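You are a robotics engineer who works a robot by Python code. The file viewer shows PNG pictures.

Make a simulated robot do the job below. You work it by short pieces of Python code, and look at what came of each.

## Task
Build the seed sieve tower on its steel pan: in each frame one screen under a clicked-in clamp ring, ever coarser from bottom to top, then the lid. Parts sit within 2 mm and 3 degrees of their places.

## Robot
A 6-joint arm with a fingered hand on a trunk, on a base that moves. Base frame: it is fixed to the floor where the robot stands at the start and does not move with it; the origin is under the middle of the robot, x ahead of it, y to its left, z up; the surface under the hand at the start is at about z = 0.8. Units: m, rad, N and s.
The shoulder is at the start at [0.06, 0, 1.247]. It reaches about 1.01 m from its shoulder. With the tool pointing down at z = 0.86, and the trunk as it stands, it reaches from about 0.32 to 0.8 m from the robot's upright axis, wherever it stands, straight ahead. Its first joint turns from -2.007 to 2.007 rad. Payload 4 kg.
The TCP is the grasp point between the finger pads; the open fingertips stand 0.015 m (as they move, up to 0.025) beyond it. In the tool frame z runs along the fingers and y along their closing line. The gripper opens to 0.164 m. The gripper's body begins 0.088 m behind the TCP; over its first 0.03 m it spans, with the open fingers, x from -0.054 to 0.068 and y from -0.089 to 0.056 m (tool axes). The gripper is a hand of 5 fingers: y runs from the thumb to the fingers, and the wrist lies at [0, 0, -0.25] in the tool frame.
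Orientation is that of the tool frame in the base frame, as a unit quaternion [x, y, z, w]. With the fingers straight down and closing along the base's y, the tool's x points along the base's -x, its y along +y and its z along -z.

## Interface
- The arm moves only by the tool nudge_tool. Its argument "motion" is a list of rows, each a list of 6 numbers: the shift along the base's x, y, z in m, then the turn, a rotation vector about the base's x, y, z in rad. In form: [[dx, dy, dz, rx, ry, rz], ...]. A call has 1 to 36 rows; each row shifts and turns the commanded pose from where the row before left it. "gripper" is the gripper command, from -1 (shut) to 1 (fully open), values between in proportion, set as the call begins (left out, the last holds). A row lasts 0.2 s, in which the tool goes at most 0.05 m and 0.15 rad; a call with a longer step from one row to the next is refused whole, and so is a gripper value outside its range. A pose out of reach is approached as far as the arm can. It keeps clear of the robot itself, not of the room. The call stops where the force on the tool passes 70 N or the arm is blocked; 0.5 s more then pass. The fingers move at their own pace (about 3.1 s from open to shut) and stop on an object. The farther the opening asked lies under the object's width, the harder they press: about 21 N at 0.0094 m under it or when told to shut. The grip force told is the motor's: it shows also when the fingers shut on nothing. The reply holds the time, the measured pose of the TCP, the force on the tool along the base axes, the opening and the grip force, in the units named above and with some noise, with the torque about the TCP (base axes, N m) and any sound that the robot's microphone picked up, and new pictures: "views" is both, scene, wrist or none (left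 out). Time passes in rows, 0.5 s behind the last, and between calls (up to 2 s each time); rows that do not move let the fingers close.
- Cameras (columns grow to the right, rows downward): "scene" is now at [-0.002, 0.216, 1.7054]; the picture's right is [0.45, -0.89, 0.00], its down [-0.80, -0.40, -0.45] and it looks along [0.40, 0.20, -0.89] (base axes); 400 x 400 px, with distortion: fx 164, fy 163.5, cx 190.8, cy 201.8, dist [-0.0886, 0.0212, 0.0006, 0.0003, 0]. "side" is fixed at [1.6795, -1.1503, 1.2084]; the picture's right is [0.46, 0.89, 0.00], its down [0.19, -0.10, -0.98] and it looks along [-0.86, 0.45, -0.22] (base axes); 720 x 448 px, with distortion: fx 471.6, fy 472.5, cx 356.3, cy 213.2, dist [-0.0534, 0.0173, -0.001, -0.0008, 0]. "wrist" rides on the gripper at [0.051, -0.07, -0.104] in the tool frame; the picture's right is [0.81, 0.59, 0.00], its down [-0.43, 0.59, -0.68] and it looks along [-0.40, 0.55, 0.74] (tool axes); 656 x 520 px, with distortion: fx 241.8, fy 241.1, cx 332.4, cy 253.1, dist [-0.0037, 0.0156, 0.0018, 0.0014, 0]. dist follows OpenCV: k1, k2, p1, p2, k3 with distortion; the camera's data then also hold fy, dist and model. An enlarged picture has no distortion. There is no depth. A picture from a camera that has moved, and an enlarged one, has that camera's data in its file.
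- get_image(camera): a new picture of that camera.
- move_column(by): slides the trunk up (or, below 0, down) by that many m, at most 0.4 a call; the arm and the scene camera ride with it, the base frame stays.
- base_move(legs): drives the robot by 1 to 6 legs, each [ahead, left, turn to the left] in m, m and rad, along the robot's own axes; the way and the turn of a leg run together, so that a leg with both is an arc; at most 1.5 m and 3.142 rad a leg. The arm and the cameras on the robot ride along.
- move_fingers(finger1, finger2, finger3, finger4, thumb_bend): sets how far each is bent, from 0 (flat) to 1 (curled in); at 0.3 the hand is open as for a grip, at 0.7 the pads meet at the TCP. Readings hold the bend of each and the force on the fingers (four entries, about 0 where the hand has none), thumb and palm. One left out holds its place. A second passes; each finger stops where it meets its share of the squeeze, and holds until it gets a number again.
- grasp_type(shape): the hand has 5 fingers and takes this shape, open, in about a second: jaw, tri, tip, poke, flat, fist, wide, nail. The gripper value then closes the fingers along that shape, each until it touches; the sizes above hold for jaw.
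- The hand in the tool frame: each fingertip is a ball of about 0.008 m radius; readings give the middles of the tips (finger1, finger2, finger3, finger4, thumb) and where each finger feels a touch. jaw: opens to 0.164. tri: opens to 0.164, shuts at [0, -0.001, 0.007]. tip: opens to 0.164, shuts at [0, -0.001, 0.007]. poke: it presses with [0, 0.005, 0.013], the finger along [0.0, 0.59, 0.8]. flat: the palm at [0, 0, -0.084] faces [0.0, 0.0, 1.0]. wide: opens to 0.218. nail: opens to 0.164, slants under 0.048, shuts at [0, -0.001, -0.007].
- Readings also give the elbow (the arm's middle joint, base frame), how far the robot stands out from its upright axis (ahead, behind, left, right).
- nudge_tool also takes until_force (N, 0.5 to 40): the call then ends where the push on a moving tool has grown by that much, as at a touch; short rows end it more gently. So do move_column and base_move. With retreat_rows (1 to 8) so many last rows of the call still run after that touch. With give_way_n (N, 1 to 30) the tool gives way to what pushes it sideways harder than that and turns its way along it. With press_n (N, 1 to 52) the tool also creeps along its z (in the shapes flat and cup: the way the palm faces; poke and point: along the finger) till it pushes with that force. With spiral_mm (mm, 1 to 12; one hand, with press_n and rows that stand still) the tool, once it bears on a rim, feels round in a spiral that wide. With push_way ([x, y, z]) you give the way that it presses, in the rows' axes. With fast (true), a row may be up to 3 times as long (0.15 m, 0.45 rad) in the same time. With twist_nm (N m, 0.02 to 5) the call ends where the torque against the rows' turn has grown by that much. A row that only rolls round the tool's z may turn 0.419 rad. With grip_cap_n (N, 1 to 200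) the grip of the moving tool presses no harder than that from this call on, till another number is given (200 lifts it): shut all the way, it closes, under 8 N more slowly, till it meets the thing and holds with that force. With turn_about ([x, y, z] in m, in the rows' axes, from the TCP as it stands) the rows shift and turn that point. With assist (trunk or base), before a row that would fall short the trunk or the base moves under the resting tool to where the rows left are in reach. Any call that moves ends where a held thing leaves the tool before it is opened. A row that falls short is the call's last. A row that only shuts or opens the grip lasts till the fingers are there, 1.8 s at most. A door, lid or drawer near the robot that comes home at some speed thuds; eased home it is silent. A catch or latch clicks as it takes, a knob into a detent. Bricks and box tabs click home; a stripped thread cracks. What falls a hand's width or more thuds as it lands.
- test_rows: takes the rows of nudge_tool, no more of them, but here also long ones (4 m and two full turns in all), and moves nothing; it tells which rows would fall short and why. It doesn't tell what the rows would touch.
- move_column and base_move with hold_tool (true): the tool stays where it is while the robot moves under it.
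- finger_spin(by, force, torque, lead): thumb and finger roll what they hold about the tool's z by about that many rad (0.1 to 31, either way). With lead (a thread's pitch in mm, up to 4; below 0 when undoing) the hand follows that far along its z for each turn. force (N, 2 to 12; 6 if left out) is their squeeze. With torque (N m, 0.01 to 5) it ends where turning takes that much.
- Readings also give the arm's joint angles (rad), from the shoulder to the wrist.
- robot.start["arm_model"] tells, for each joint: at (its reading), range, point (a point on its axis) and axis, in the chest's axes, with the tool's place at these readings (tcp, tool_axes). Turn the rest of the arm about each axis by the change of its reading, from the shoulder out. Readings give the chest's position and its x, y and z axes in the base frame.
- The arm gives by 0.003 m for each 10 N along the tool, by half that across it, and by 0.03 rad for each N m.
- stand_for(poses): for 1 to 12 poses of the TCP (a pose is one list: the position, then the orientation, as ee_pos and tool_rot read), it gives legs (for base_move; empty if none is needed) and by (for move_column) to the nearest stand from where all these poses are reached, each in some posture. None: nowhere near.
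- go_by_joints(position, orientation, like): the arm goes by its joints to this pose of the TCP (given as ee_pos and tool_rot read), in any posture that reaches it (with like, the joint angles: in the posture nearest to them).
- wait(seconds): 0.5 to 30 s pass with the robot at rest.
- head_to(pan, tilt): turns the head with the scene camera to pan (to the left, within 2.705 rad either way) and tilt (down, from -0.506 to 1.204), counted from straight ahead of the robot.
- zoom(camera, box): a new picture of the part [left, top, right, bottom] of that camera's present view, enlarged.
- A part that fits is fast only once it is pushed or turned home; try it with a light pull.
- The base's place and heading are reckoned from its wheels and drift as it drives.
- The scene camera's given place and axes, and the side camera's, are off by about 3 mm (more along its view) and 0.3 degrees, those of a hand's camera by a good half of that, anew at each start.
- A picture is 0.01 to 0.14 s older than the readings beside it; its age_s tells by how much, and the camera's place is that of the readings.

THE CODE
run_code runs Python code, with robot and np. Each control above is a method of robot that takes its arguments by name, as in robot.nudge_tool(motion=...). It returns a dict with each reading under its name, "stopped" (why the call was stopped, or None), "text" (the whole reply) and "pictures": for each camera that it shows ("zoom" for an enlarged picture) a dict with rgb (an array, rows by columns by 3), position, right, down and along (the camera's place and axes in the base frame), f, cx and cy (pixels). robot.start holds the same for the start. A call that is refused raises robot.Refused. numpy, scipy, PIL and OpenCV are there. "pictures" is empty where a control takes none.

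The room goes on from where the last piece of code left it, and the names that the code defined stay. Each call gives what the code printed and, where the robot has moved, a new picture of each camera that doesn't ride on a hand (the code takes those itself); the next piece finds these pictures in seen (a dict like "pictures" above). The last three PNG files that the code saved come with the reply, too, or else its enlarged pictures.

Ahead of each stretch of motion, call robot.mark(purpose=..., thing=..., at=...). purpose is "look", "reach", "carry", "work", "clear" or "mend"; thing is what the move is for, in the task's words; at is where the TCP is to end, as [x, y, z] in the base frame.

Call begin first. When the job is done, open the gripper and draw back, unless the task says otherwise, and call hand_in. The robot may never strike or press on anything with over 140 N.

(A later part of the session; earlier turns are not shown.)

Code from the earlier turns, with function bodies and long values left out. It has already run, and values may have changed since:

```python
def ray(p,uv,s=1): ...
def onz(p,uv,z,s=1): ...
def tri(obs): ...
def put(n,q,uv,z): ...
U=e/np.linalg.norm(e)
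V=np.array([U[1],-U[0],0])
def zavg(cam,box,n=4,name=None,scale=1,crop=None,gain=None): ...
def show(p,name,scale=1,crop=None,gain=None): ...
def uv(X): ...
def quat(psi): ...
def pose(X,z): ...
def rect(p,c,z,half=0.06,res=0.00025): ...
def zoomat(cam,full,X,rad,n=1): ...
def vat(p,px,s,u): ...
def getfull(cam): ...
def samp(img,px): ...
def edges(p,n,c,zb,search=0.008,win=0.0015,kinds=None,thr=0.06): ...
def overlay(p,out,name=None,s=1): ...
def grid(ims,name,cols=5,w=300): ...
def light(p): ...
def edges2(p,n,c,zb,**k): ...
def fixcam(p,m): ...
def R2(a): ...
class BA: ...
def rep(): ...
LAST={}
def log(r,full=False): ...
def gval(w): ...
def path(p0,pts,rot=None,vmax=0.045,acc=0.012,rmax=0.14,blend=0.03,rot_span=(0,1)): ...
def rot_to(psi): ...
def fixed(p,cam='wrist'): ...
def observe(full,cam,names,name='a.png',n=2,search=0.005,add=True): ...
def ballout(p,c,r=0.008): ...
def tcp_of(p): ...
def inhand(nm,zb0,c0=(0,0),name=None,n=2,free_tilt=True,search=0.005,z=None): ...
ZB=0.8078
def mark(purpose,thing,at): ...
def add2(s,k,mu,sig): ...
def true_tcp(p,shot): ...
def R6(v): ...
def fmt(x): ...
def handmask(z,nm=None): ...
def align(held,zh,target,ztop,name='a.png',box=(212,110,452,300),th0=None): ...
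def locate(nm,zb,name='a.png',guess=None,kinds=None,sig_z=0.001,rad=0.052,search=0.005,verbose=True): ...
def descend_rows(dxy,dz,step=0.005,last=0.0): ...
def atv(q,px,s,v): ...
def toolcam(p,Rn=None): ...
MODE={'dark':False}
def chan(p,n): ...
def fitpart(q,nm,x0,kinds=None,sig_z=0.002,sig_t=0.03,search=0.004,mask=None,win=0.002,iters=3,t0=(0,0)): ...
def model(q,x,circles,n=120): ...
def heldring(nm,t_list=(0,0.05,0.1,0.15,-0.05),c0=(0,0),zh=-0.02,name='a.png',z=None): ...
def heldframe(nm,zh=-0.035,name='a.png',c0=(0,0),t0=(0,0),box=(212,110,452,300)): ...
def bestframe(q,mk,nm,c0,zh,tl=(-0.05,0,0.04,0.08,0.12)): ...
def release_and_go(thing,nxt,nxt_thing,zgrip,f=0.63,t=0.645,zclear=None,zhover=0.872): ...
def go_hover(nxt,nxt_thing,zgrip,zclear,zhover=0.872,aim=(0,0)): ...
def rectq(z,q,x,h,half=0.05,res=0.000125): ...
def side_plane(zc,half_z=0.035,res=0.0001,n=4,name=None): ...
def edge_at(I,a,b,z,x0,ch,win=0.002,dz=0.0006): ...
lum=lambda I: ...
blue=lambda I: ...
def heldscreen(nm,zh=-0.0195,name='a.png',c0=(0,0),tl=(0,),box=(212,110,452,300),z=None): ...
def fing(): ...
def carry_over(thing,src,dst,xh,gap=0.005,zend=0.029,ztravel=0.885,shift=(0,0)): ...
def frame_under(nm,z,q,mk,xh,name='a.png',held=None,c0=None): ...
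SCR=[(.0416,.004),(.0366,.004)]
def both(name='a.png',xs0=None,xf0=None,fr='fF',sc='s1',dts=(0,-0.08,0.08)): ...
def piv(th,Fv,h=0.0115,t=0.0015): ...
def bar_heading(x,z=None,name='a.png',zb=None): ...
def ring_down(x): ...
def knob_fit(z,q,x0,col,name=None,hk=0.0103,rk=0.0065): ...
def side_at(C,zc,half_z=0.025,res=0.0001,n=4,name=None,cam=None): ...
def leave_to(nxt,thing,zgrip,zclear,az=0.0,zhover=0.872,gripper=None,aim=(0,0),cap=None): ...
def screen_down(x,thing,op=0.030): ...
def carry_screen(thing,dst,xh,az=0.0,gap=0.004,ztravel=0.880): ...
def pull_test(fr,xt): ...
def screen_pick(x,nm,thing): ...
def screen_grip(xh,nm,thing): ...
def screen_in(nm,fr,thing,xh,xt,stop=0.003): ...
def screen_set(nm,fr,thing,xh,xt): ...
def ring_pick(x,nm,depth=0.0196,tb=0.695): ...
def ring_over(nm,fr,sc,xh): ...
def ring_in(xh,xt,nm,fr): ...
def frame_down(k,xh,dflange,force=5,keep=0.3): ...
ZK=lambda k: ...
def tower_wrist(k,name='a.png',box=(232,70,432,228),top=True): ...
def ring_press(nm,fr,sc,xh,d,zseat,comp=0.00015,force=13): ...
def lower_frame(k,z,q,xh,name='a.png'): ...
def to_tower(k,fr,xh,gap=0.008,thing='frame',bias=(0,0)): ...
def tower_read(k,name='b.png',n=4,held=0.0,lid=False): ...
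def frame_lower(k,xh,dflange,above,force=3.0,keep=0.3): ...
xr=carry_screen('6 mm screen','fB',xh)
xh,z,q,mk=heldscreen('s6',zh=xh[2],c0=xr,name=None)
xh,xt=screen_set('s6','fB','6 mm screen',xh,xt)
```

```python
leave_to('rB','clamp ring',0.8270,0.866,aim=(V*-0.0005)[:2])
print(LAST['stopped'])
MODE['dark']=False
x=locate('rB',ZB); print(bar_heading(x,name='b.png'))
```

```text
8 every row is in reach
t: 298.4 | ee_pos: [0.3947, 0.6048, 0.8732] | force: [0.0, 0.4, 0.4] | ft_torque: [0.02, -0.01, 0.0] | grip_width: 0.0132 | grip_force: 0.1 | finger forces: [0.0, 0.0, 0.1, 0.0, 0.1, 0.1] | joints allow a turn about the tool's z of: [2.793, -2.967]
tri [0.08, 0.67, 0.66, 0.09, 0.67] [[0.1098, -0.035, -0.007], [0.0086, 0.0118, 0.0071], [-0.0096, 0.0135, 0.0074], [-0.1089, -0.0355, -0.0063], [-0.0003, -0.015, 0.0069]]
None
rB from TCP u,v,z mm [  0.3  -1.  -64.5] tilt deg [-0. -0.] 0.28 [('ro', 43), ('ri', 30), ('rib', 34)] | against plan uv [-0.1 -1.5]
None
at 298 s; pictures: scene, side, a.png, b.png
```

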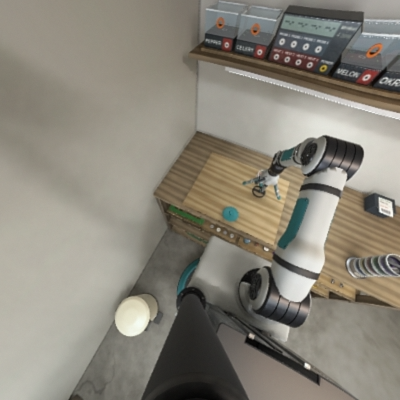

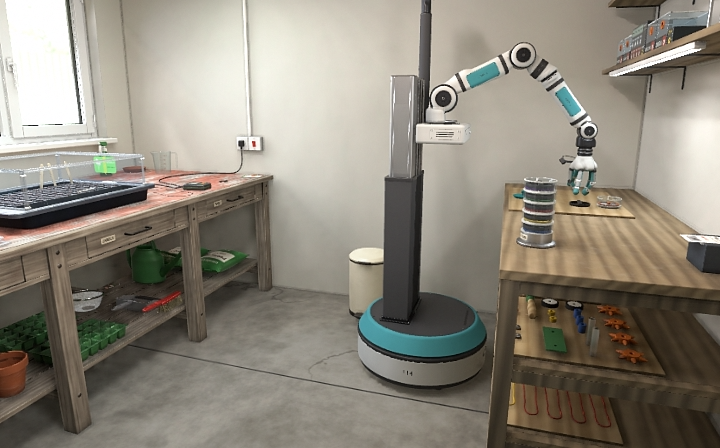

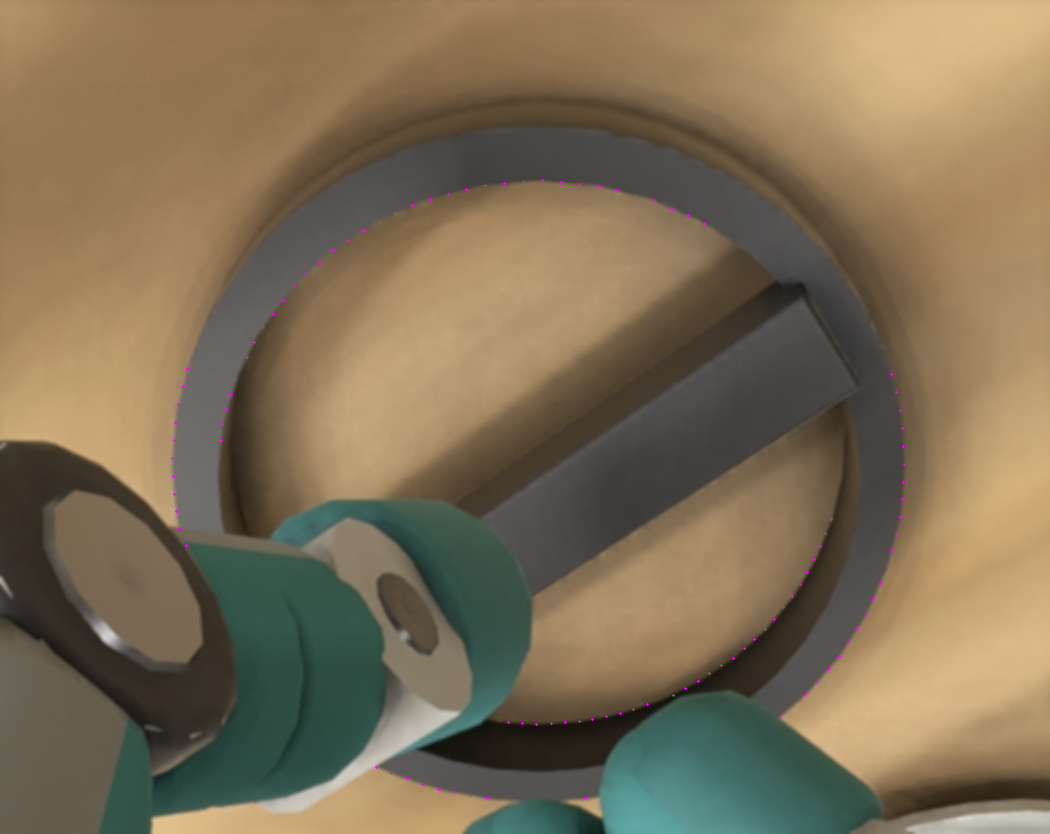

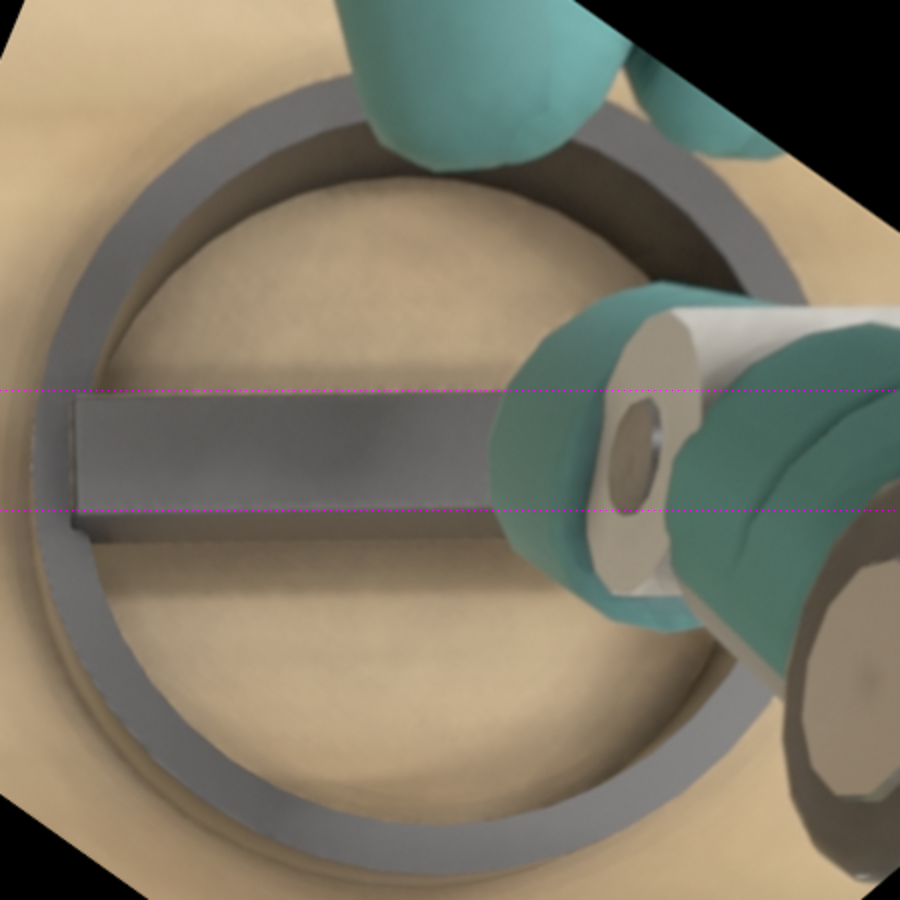

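```python
xh=ring_pick(x,'rB',depth=0.0205,tb=0.702)
print(LAST['stopped'])
```

```text
t: 300.1 | ee_pos: [0.3949, 0.6061, 0.8292] | force: [-0.1, 0.3, -0.7] | ft_torque: [-0.02, 0.03, 0.04] | grip_width: 0.0283 | grip_force: 0.1 | finger forces: [0.0, 0.0, 0.0, 0.0, 0.0, 0.0] | joints allow a turn about the tool's z of: [2.793, -2.967]
  bend [0.08, 0.63, 0.63, 0.09, 0.63] tips [[0.0129, 0.0186, 0.0073], [-0.0128, 0.0185, 0.0078], [0.0008, -0.0233, 0.0075]]
rB u,v,z mm [  0.3  -0.3 -20.9] tilt deg [ 0.1 -0.3] 0.24
t: 301.4 | ee_pos: [0.3948, 0.606, 0.8292] | force: [-0.6, 0.6, 0.5] | mean force: [-0.29, -0.17, 0.36] | ft_torque: [0.02, 0.01, 0.03] | grip_width: 0.0976 | grip_force: 14.5 | finger forces: [0.0, 7.2, 7.4, 0.0, 13.6, 0.0] | touch: [-, [0.0069, 0.0069, 0.0057], [-0.0071, 0.0068, 0.0061], -, [-0.0005, -0.0052, 0.0074]]
  bend [0.08, 0.67, 0.67, 0.09, 0.7] tips [[0.0072, 0.012, 0.0067], [-0.0067, 0.0124, 0.0062], [0.0004, -0.0102, 0.0084]]
t: 301.9 | ee_pos: [0.3948, 0.606, 0.8294] | force: [-0.6, -0.4, 0.6] | mean force: [-0.23, -0.21, 0.97] | ft_torque: [0.04, 0.0, -0.01] | grip_width: 0.0982 | grip_force: 16.7 | finger forces: [0.1, 8.2, 8.5, 0.1, 16.1, 0.0] | touch: [-, [0.0062, 0.0082, 0.0071], [-0.0067, 0.0079, 0.0063], -, [-0.0001, -0.0041, 0.0075]]
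  bend [0.08, 0.66, 0.67, 0.09, 0.7] tips [[0.0066, 0.0142, 0.0065], [-0.0075, 0.0134, 0.0073], [0.0003, -0.0085, 0.0067]]
rB u,v,z mm [  0.9   0.9 -20.6] tilt deg [ 0.9 -0.4] 0.24
None
at 302 s; pictures: scene, side, b.png, a.png
```

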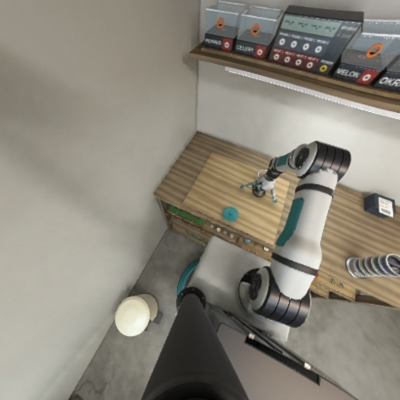

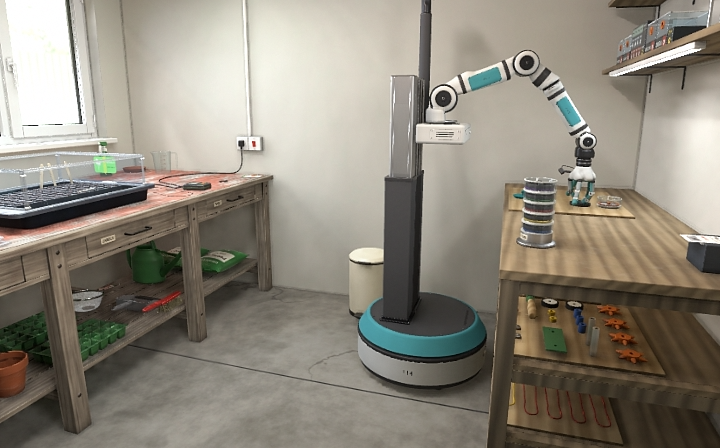

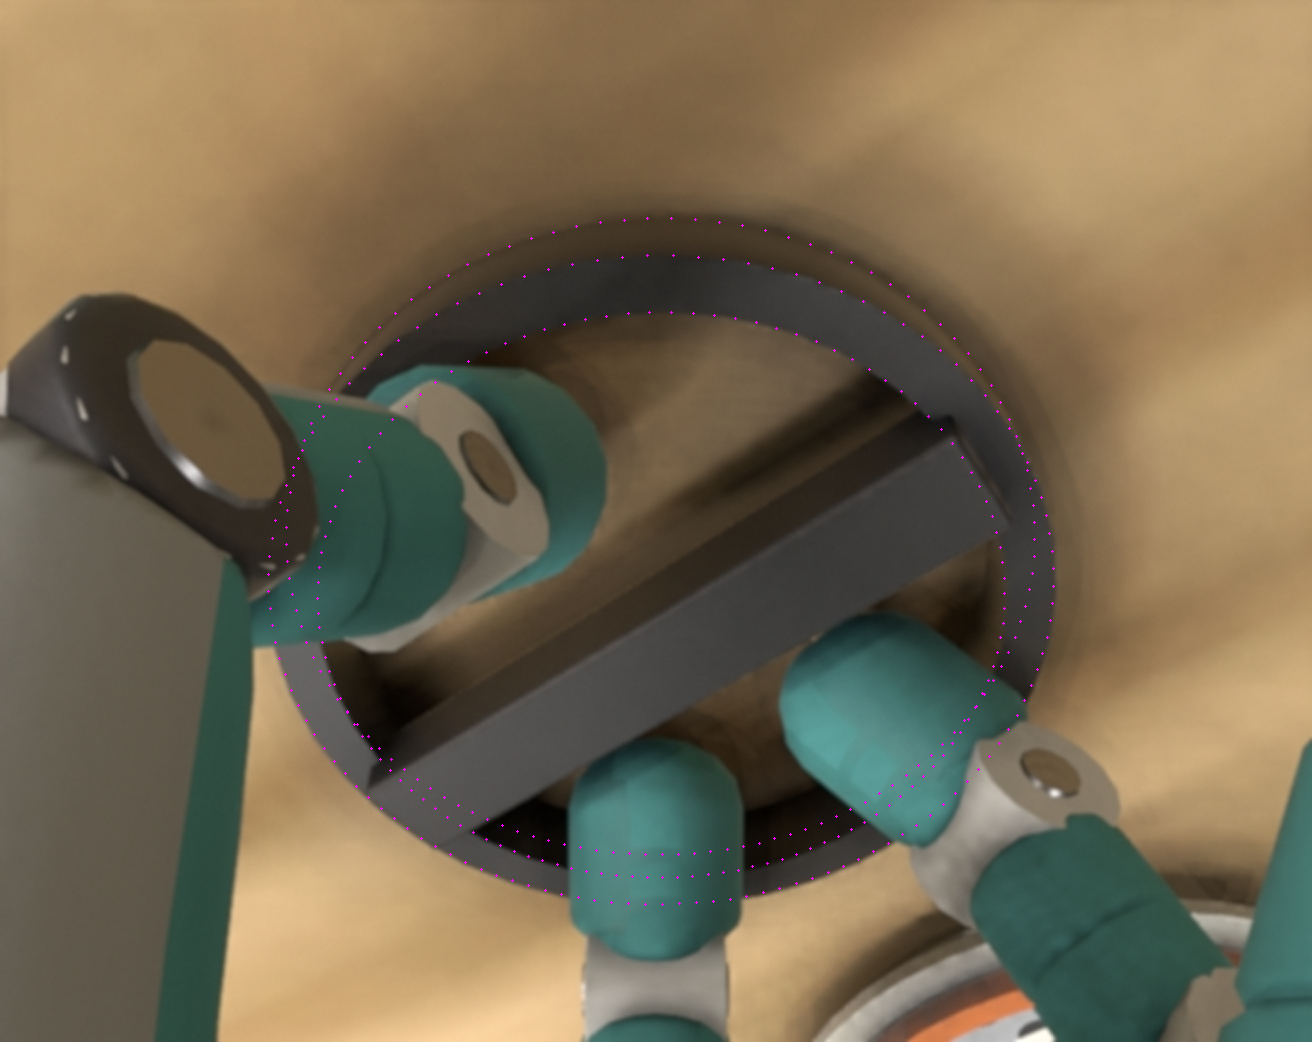

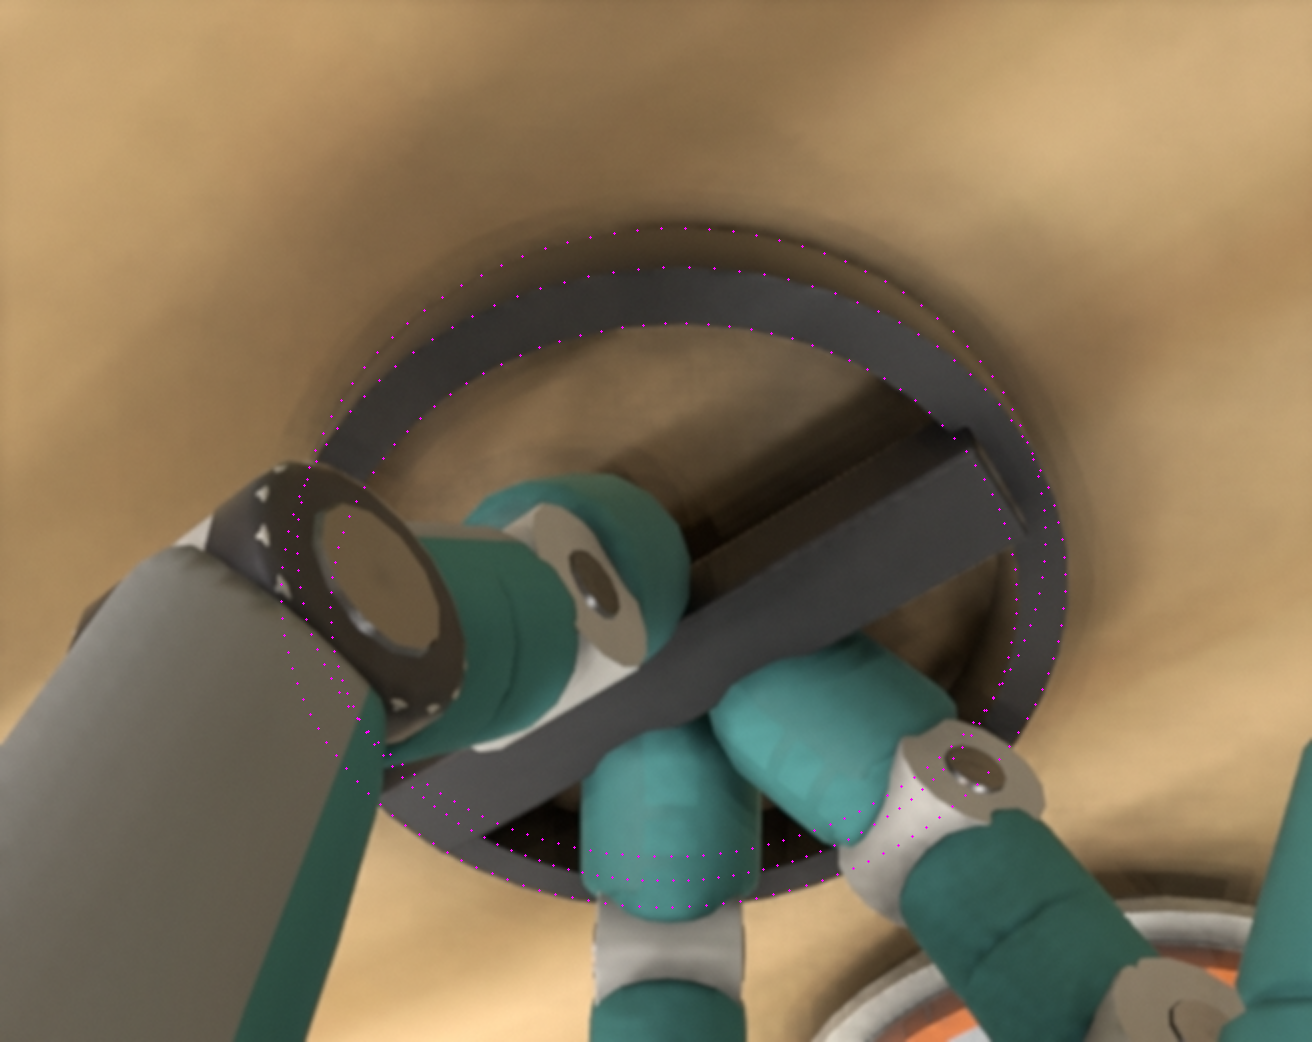

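```python
xh,xt=ring_over('rB','fB','s6',xh)
print(LAST['stopped'])
```

```text
9 every row is in reach
t: 304.1 | ee_pos: [0.4742, 0.6838, 0.8707] | force: [1.0, -0.2, 0.5] | ft_torque: [0.02, 0.01, 0.01] | grip_width: 0.0983 | grip_force: 16.1 | finger forces: [0.0, 8.2, 8.4, 0.1, 15.6, 0.0] | touch: [-, [0.0074, 0.0103, 0.0056], [-0.0072, 0.0088, 0.0067], -, [-0.0004, -0.0026, 0.0072]] | joints allow a turn about the tool's z of: [2.793, -2.967]
  bend [0.07, 0.66, 0.66, 0.09, 0.7] tips [[0.0067, 0.0155, 0.0073], [-0.0079, 0.0138, 0.0065], [-0.0002, -0.0089, 0.0064]]
rB u,v,z mm [  0.5   0.6 -20.4] tilt deg [ 7.2 -1.5] 0.25
fB u,v,z mm [  0.9   1.4 -62.9] tilt deg [ 0. -0.] 0.36 [27, 37, 35] d uv mm [0.4 0.8] gap 4.5
screen in frame u,v,z mm [ 0.2 -0.6  9.7] tilt deg [0. 0.] 0.8127217309327264 [18, 26, 37]
None
at 304 s; pictures: scene, side, a.png
```

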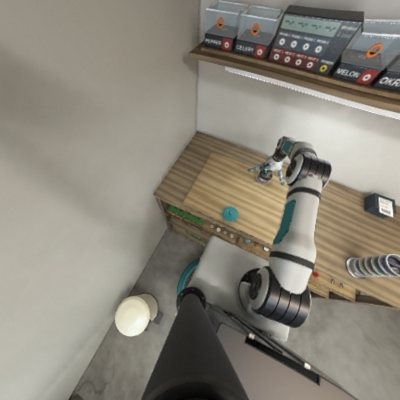

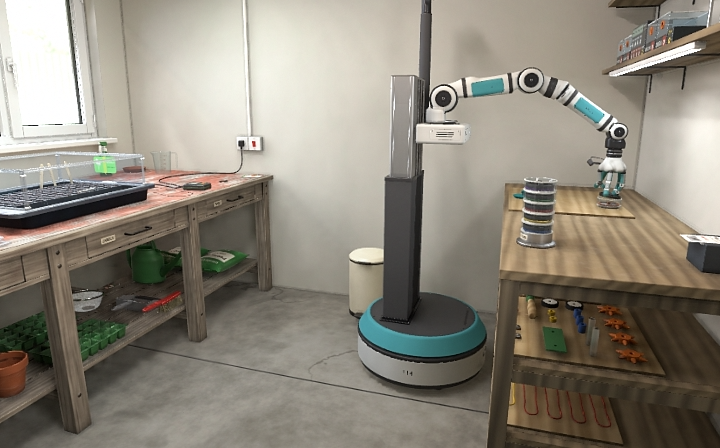

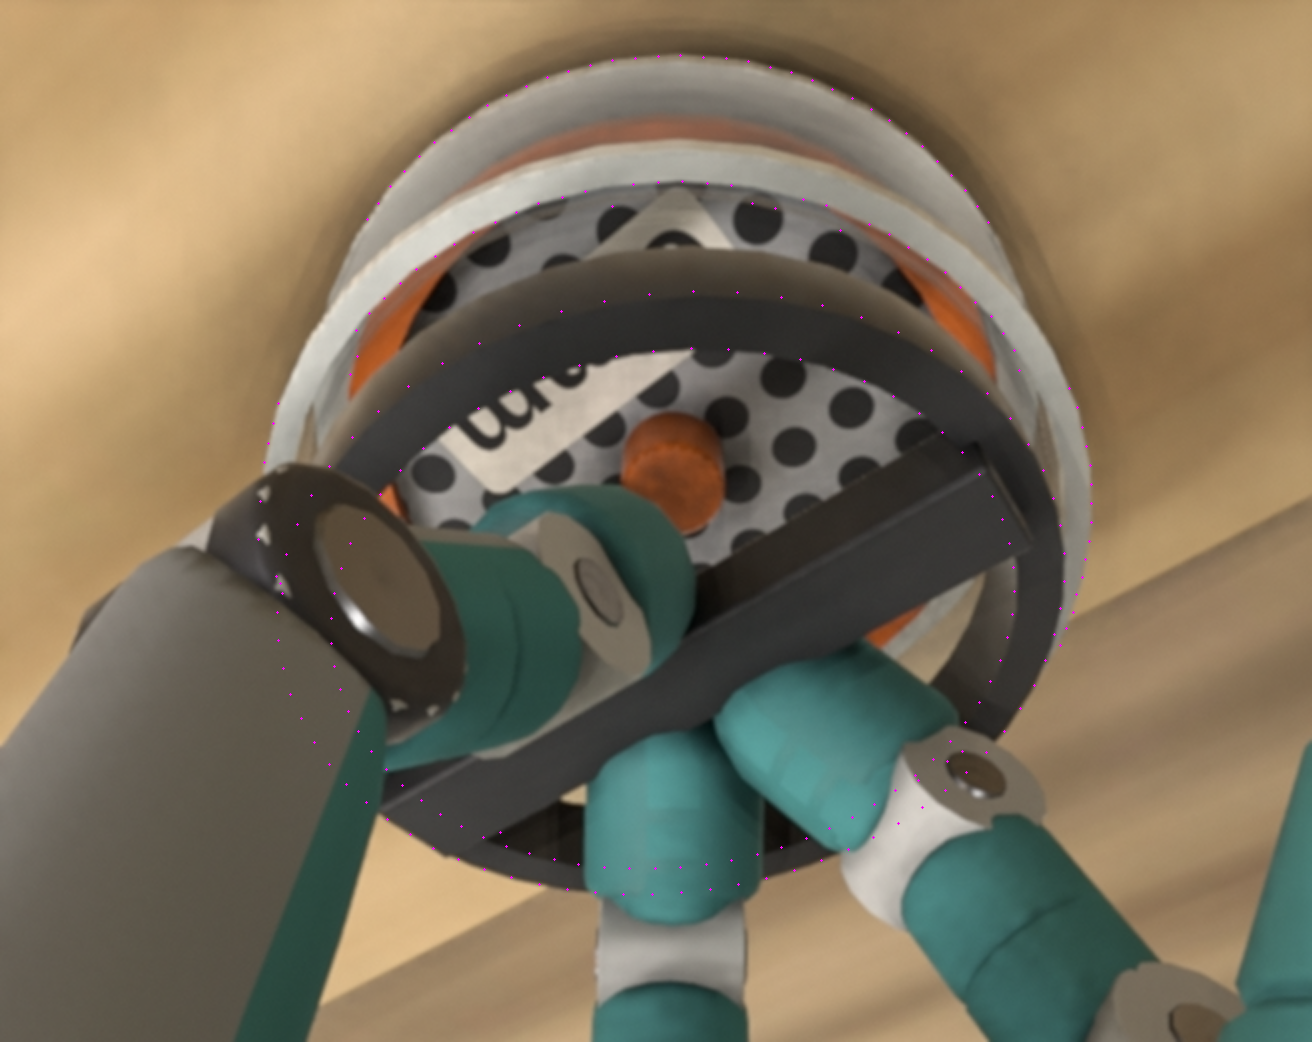

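```python
zseat,xh,xt=ring_in(xh,xt,'rB','fB')
print(zseat,LAST['stopped'])
```

```text
t: 305.9 | ee_pos: [0.4728, 0.6855, 0.849] | force: [0.0, 0.1, -1.1] | ft_torque: [0.01, -0.01, 0.02] | grip_width: 0.0986 | grip_force: 16.2 | finger forces: [0.0, 8.2, 8.5, 0.0, 15.8, 0.1] | touch: [-, [0.0069, 0.01, 0.0059], [-0.0072, 0.009, 0.0059], -, [0.0003, -0.0034, 0.0066]] | joints allow a turn about the tool's z of: [2.793, -2.967]
  bend [0.06, 0.66, 0.66, 0.09, 0.7] tips [[0.0067, 0.0155, 0.0073], [-0.0079, 0.0138, 0.0065], [-0.0002, -0.0089, 0.0064]]
rB u,v,z mm [  0.5   0.7 -20.5] tilt deg [ 7.4 -1.6] 0.45
fB u,v,z mm [  0.3   1.4 -40.9] tilt deg [-0.  0.] 0.32 [39, 38, 36] d uv mm [-0.2  0.7] gap -17.5
0.8421505947432628 None
at 306 s; pictures: scene, side, a.png
```

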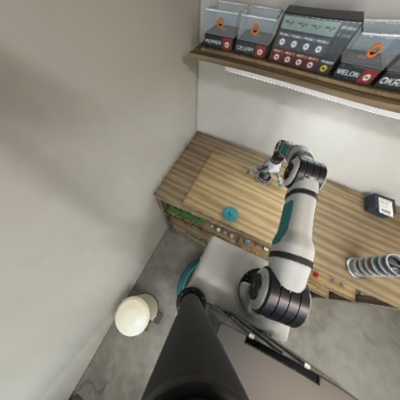

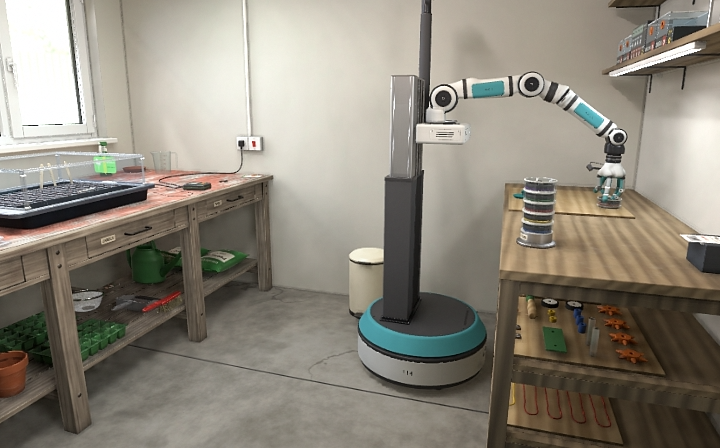

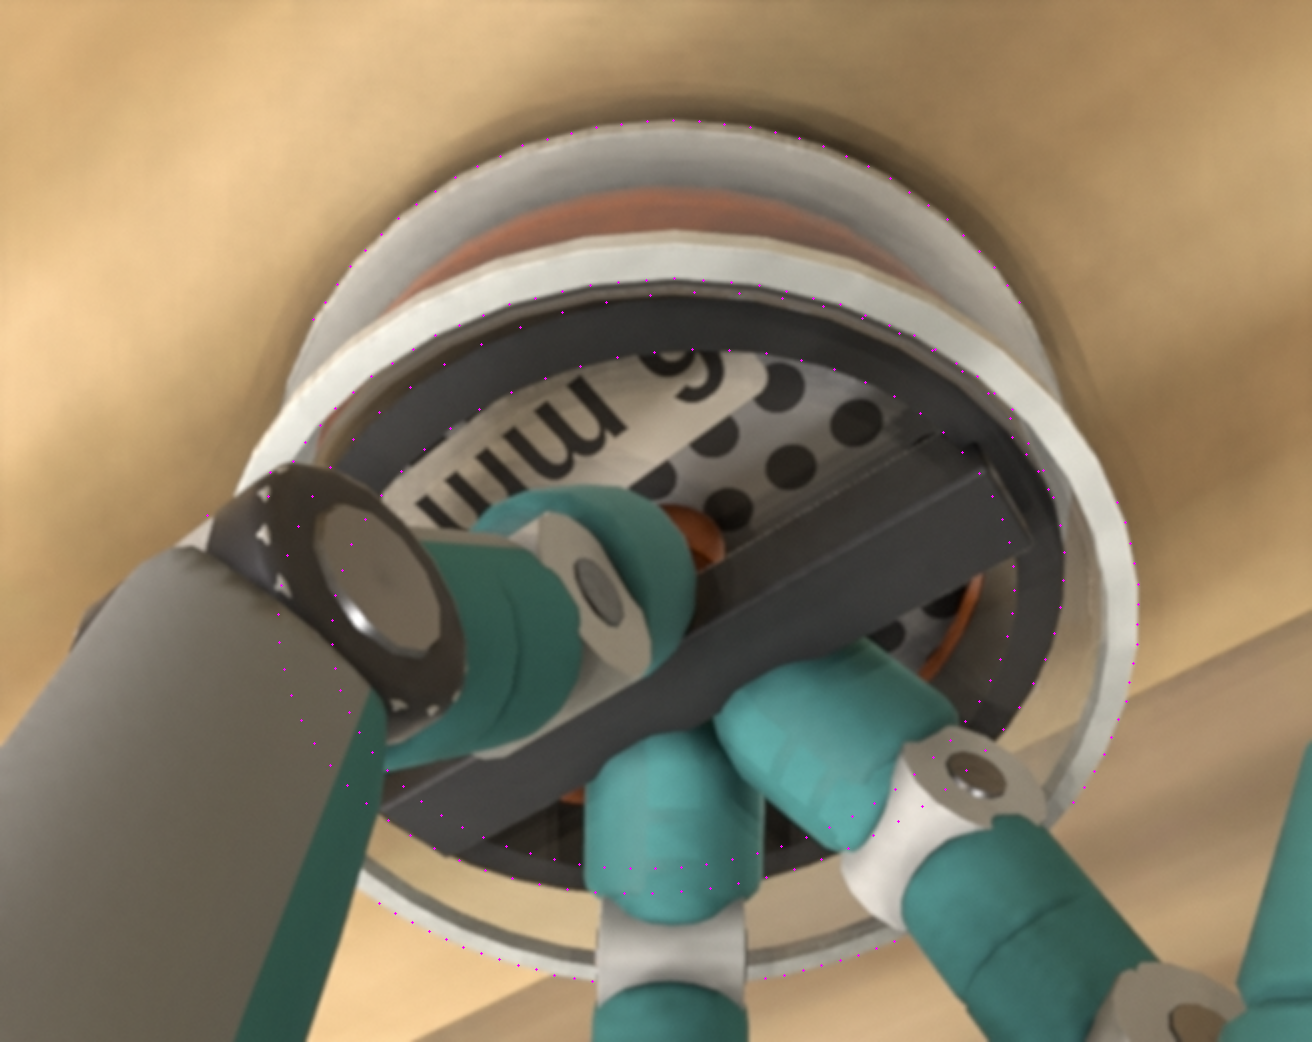

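```python
xh,xt=ring_press('rB','fB','s6',xh,(U*-0.0002+V*0.0)[:2],zseat,comp=0.0)
print(LAST['stopped'])
```

```text
t: 308.2 | ee_pos: [0.4752, 0.6864, 0.8412] | force: [0.9, 1.7, 3.0] | ft_torque: [0.01, -0.01, 0.02] | grip_width: 0.1025 | grip_force: 8.1 | finger forces: [0.1, 4.3, 4.8, 0.0, 6.1, 0.0] | touch: [-, [0.0054, 0.0065, 0.006], [-0.0054, 0.0064, 0.0059], -, [0.0, -0.0071, 0.0086]] | joints allow a turn about the tool's z of: [2.793, -2.967] | heard: snap | stopped in row 9: the force on the tool changed by as much as was asked; the commanded pose now lies on the row's line, as far along as the tool got
  bend [0.0, 0.68, 0.68, 0.09, 0.7] tips [[0.0074, 0.0109, 0.0054], [-0.0074, 0.0108, 0.005], [0.0, -0.0129, 0.0087]]
rB u,v,z mm [  0.7  -1.4 -19. ] tilt deg [ 0.6 -0.2] 0.57
fB u,v,z mm [  1.   -2.  -34.1] tilt deg [ 0. -0.] 0.41 [37, 37, 35] d uv mm [ 0.3 -0.6] gap -23.0
screen in frame u,v,z mm [0.5 1.2 9.7] tilt deg [0. 0.] 3.263714301630274 [13, 26, 35]
stopped in row 9: the force on the tool changed by as much as was asked; the commanded pose now lies on the row's line, as far along as the tool got
at 308 s; pictures: scene, side, a.png, b.png
```

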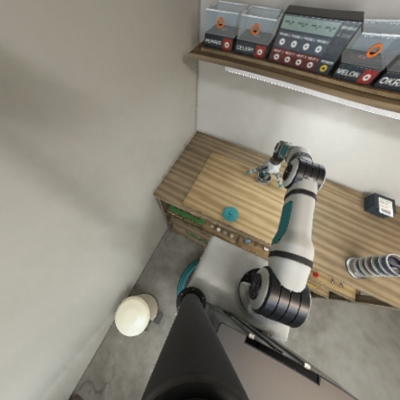

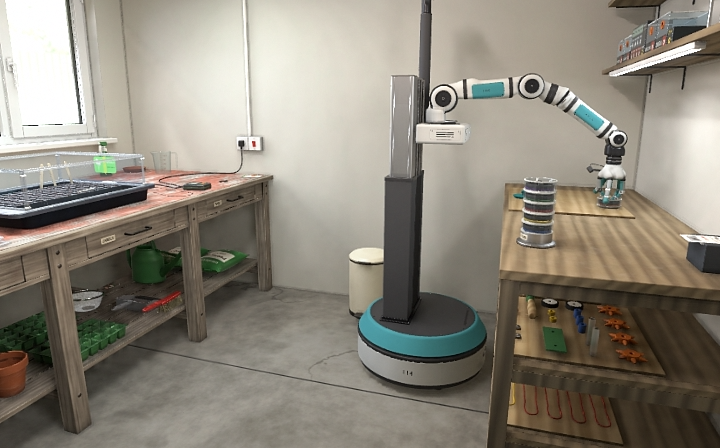

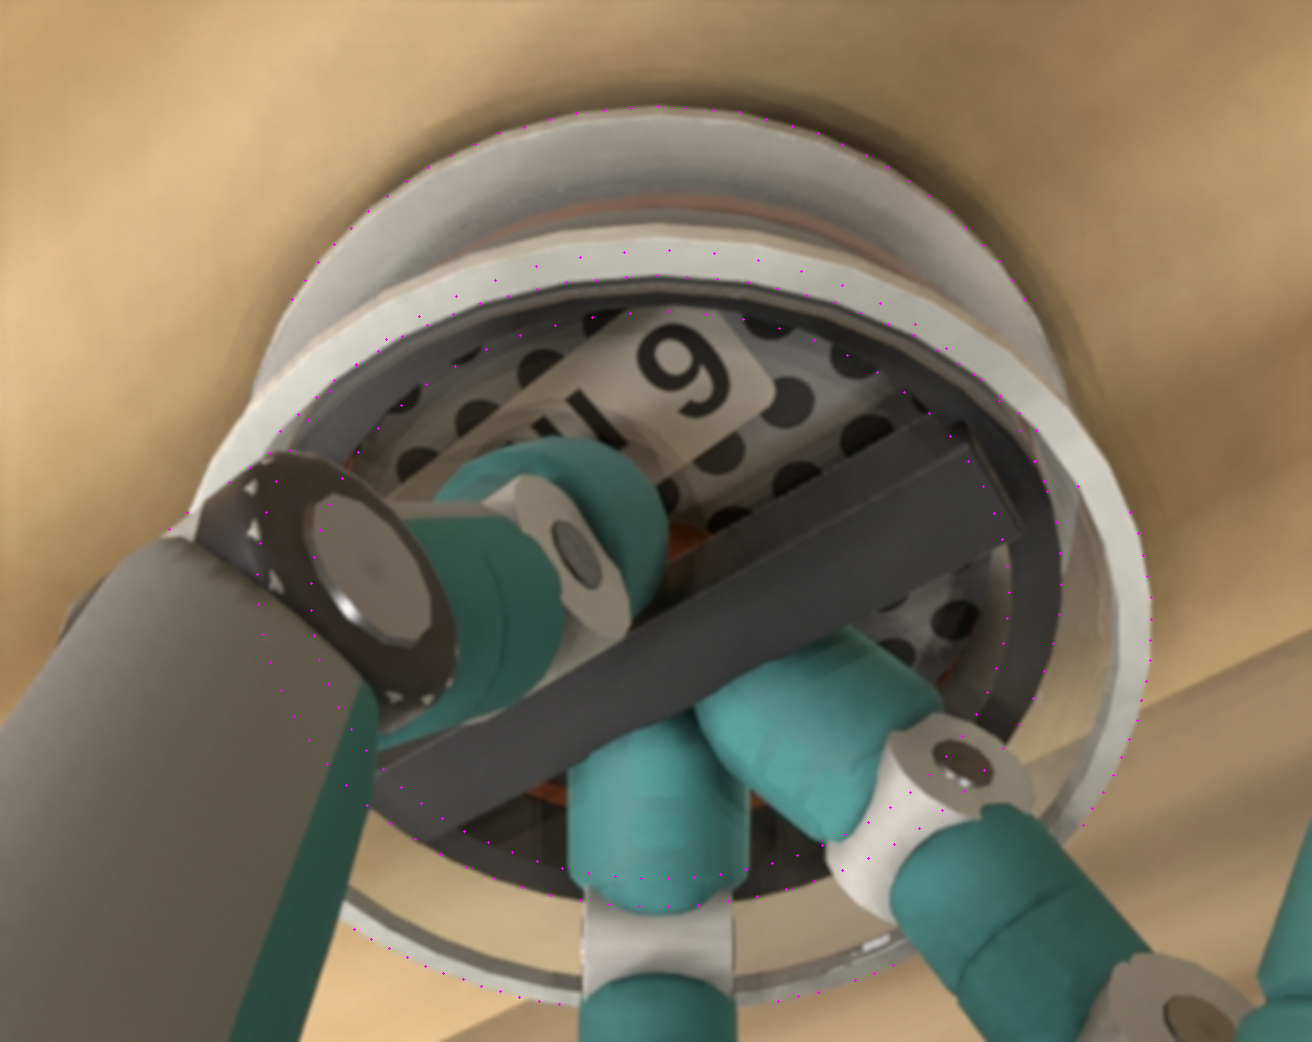

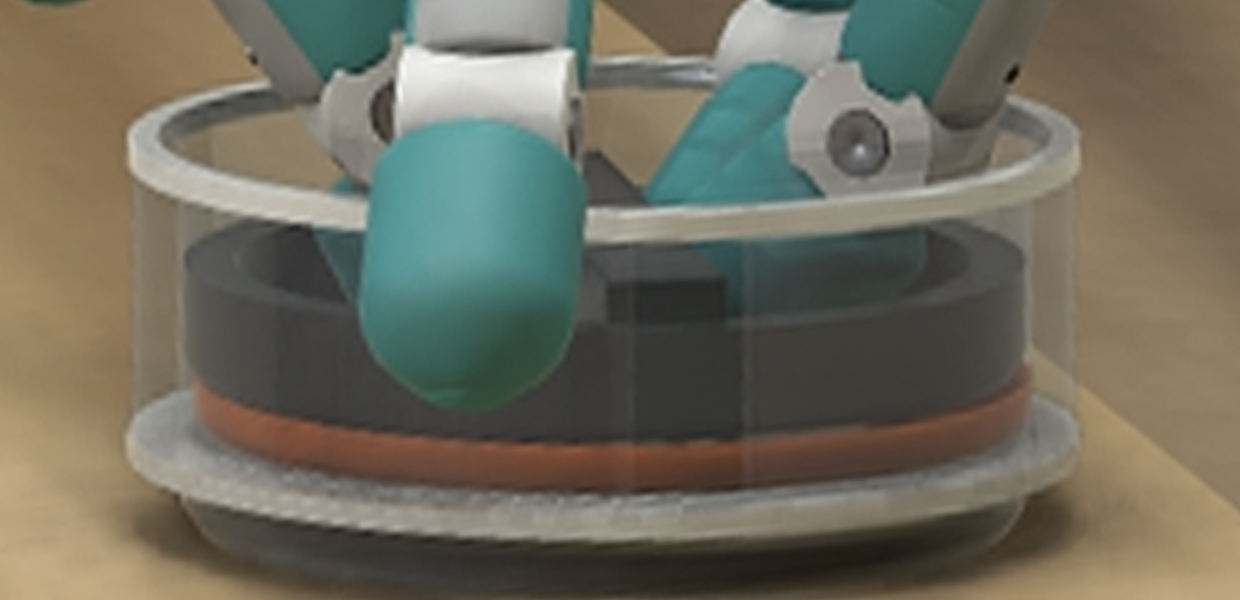

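```python
xh=pull_test('fB',xt)
print(LAST['stopped'])
```

```text
t: 309.6 | ee_pos: [0.4738, 0.6857, 0.8536] | force: [-0.2, -0.2, -1.2] | ft_torque: [-0.01, -0.03, -0.02] | grip_width: 0.107 | grip_force: 4.5 | finger forces: [0.1, 2.3, 2.8, 0.1, 3.0, 0.0] | touch: [-, [0.0042, 0.0053, 0.0065], [-0.0048, 0.0045, 0.0061], -, [0.0, -0.0085, 0.0092]] | joints allow a turn about the tool's z of: [2.793, -2.967]
  bend [0.0, 0.69, 0.69, 0.09, 0.7] tips [[0.0069, 0.0099, 0.0049], [-0.0082, 0.009, 0.0054], [-0.0004, -0.015, 0.01]]
fB held u,v,z mm [  1.1  -0.5 -35. ] tilt deg [-7.4  0.6] 0.23 [38, 33, 29]
None
at 310 s; pictures: scene, side, a.png, b.png
```

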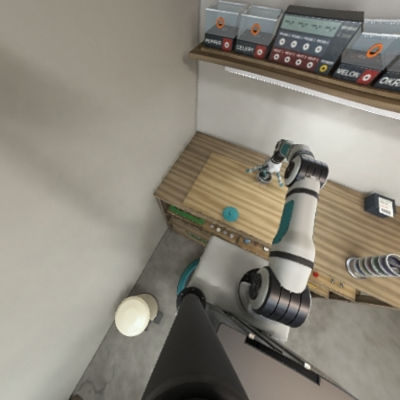

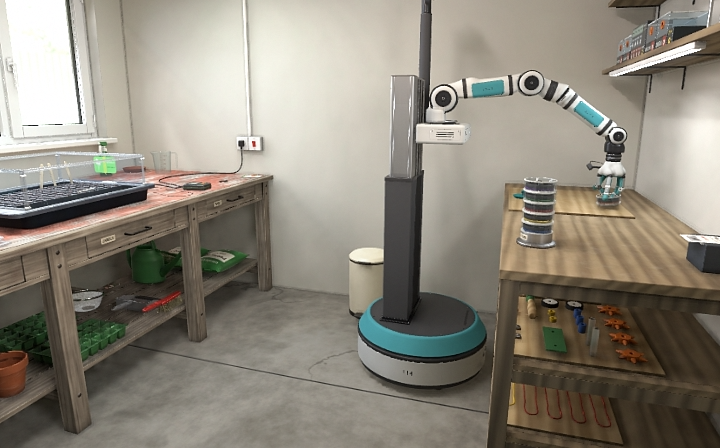

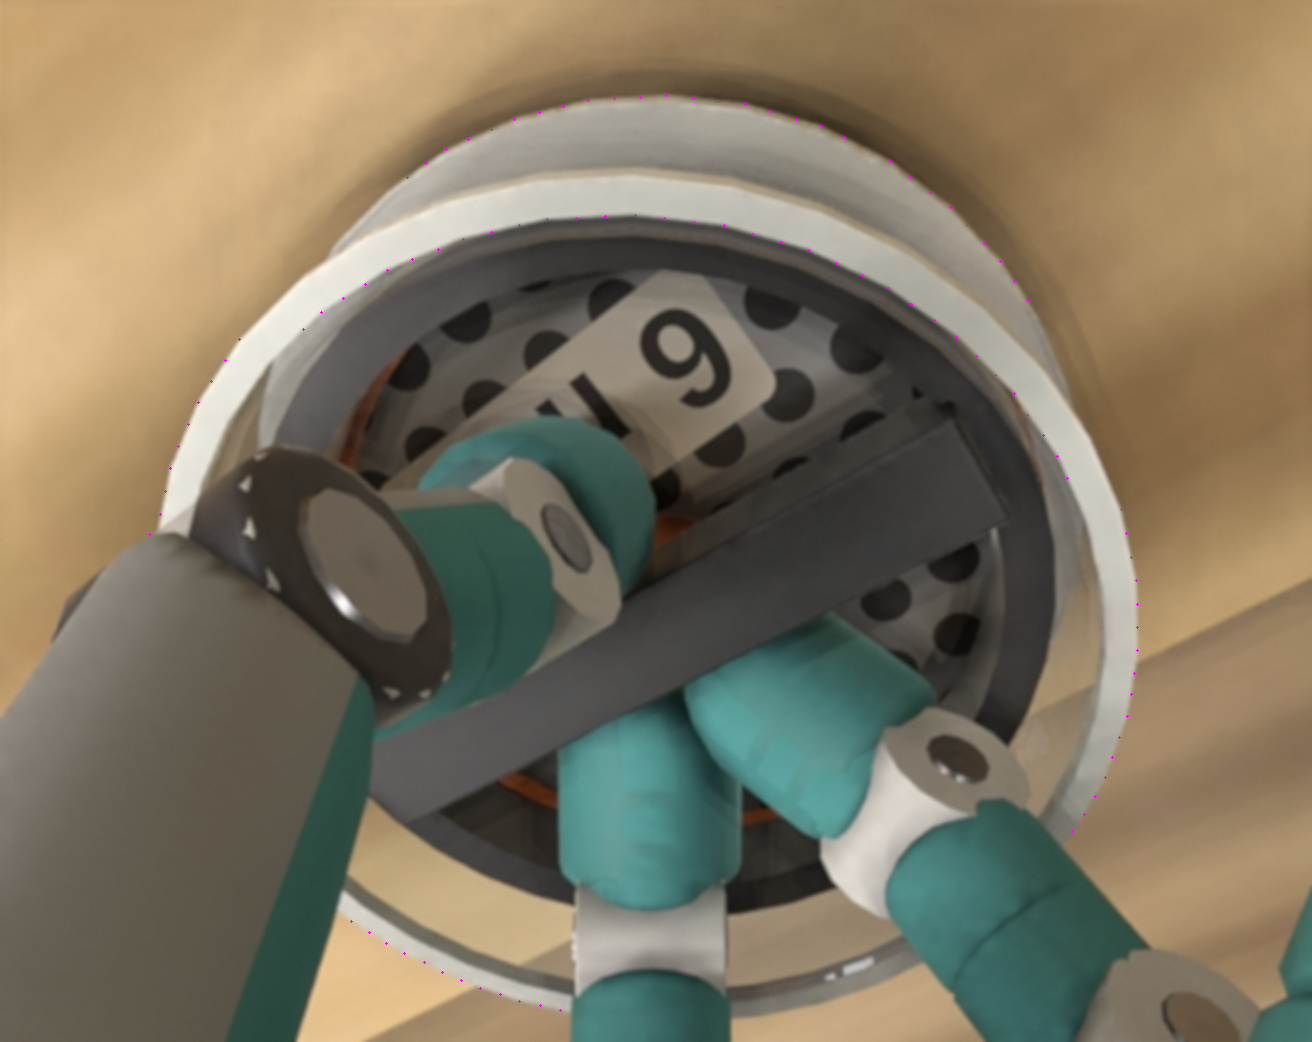

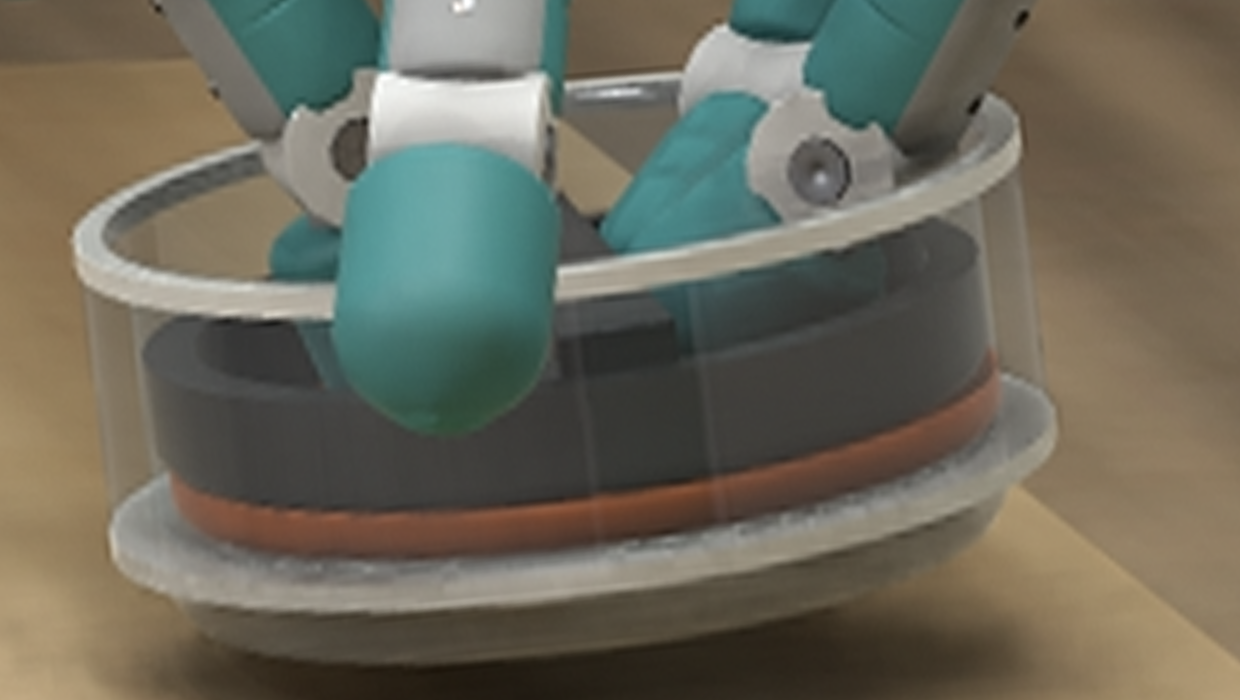

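```python
mark('mend','frame',LAST['ee_pos'])
log(robot.move_fingers(finger2=0.76,finger3=0.76,thumb_bend=0.715)); fing()
T=np.array(LAST['ee_pos'])
z=zavg('wrist',(212,110,452,300),2); q=toolcam(z); mk=handmask(z)
xh,o1=bestframe(q,mk,'fB',xh[:2],xh[2],tl=(-0.13,-0.08,-0.04,0,0.04,0.08)); overlay(z,o1,'a.png',2)
_=side_at(T[:2]+xh[:2],ZB+0.03,0.035,name='b.png')
```

```text
t: 310.4 | ee_pos: [0.4738, 0.6857, 0.8535] | force: [0.6, 0.4, -1.1] | mean force: [0.26, -0.42, -0.96] | ft_torque: [0.0, 0.02, 0.02] | grip_width: 0.1074 | grip_force: 17.5 | finger forces: [0.0, 9.2, 9.8, 0.0, 15.0, 0.1] | touch: [-, [0.0053, 0.0082, 0.0063], [-0.0057, 0.0075, 0.006], -, [0.0003, -0.005, 0.0063]]
  bend [0.0, 0.68, 0.67, 0.09, 0.69] tips [[0.0059, 0.0117, 0.0064], [-0.0064, 0.0115, 0.0063], [-0.0004, -0.0104, 0.0071]]
fB held u,v,z mm [  1.6  -2.6 -33.7] tilt deg [4.6 1. ] 0.52 [35, 38, 38]
at 310 s; pictures: scene, side, a.png, b.png
```

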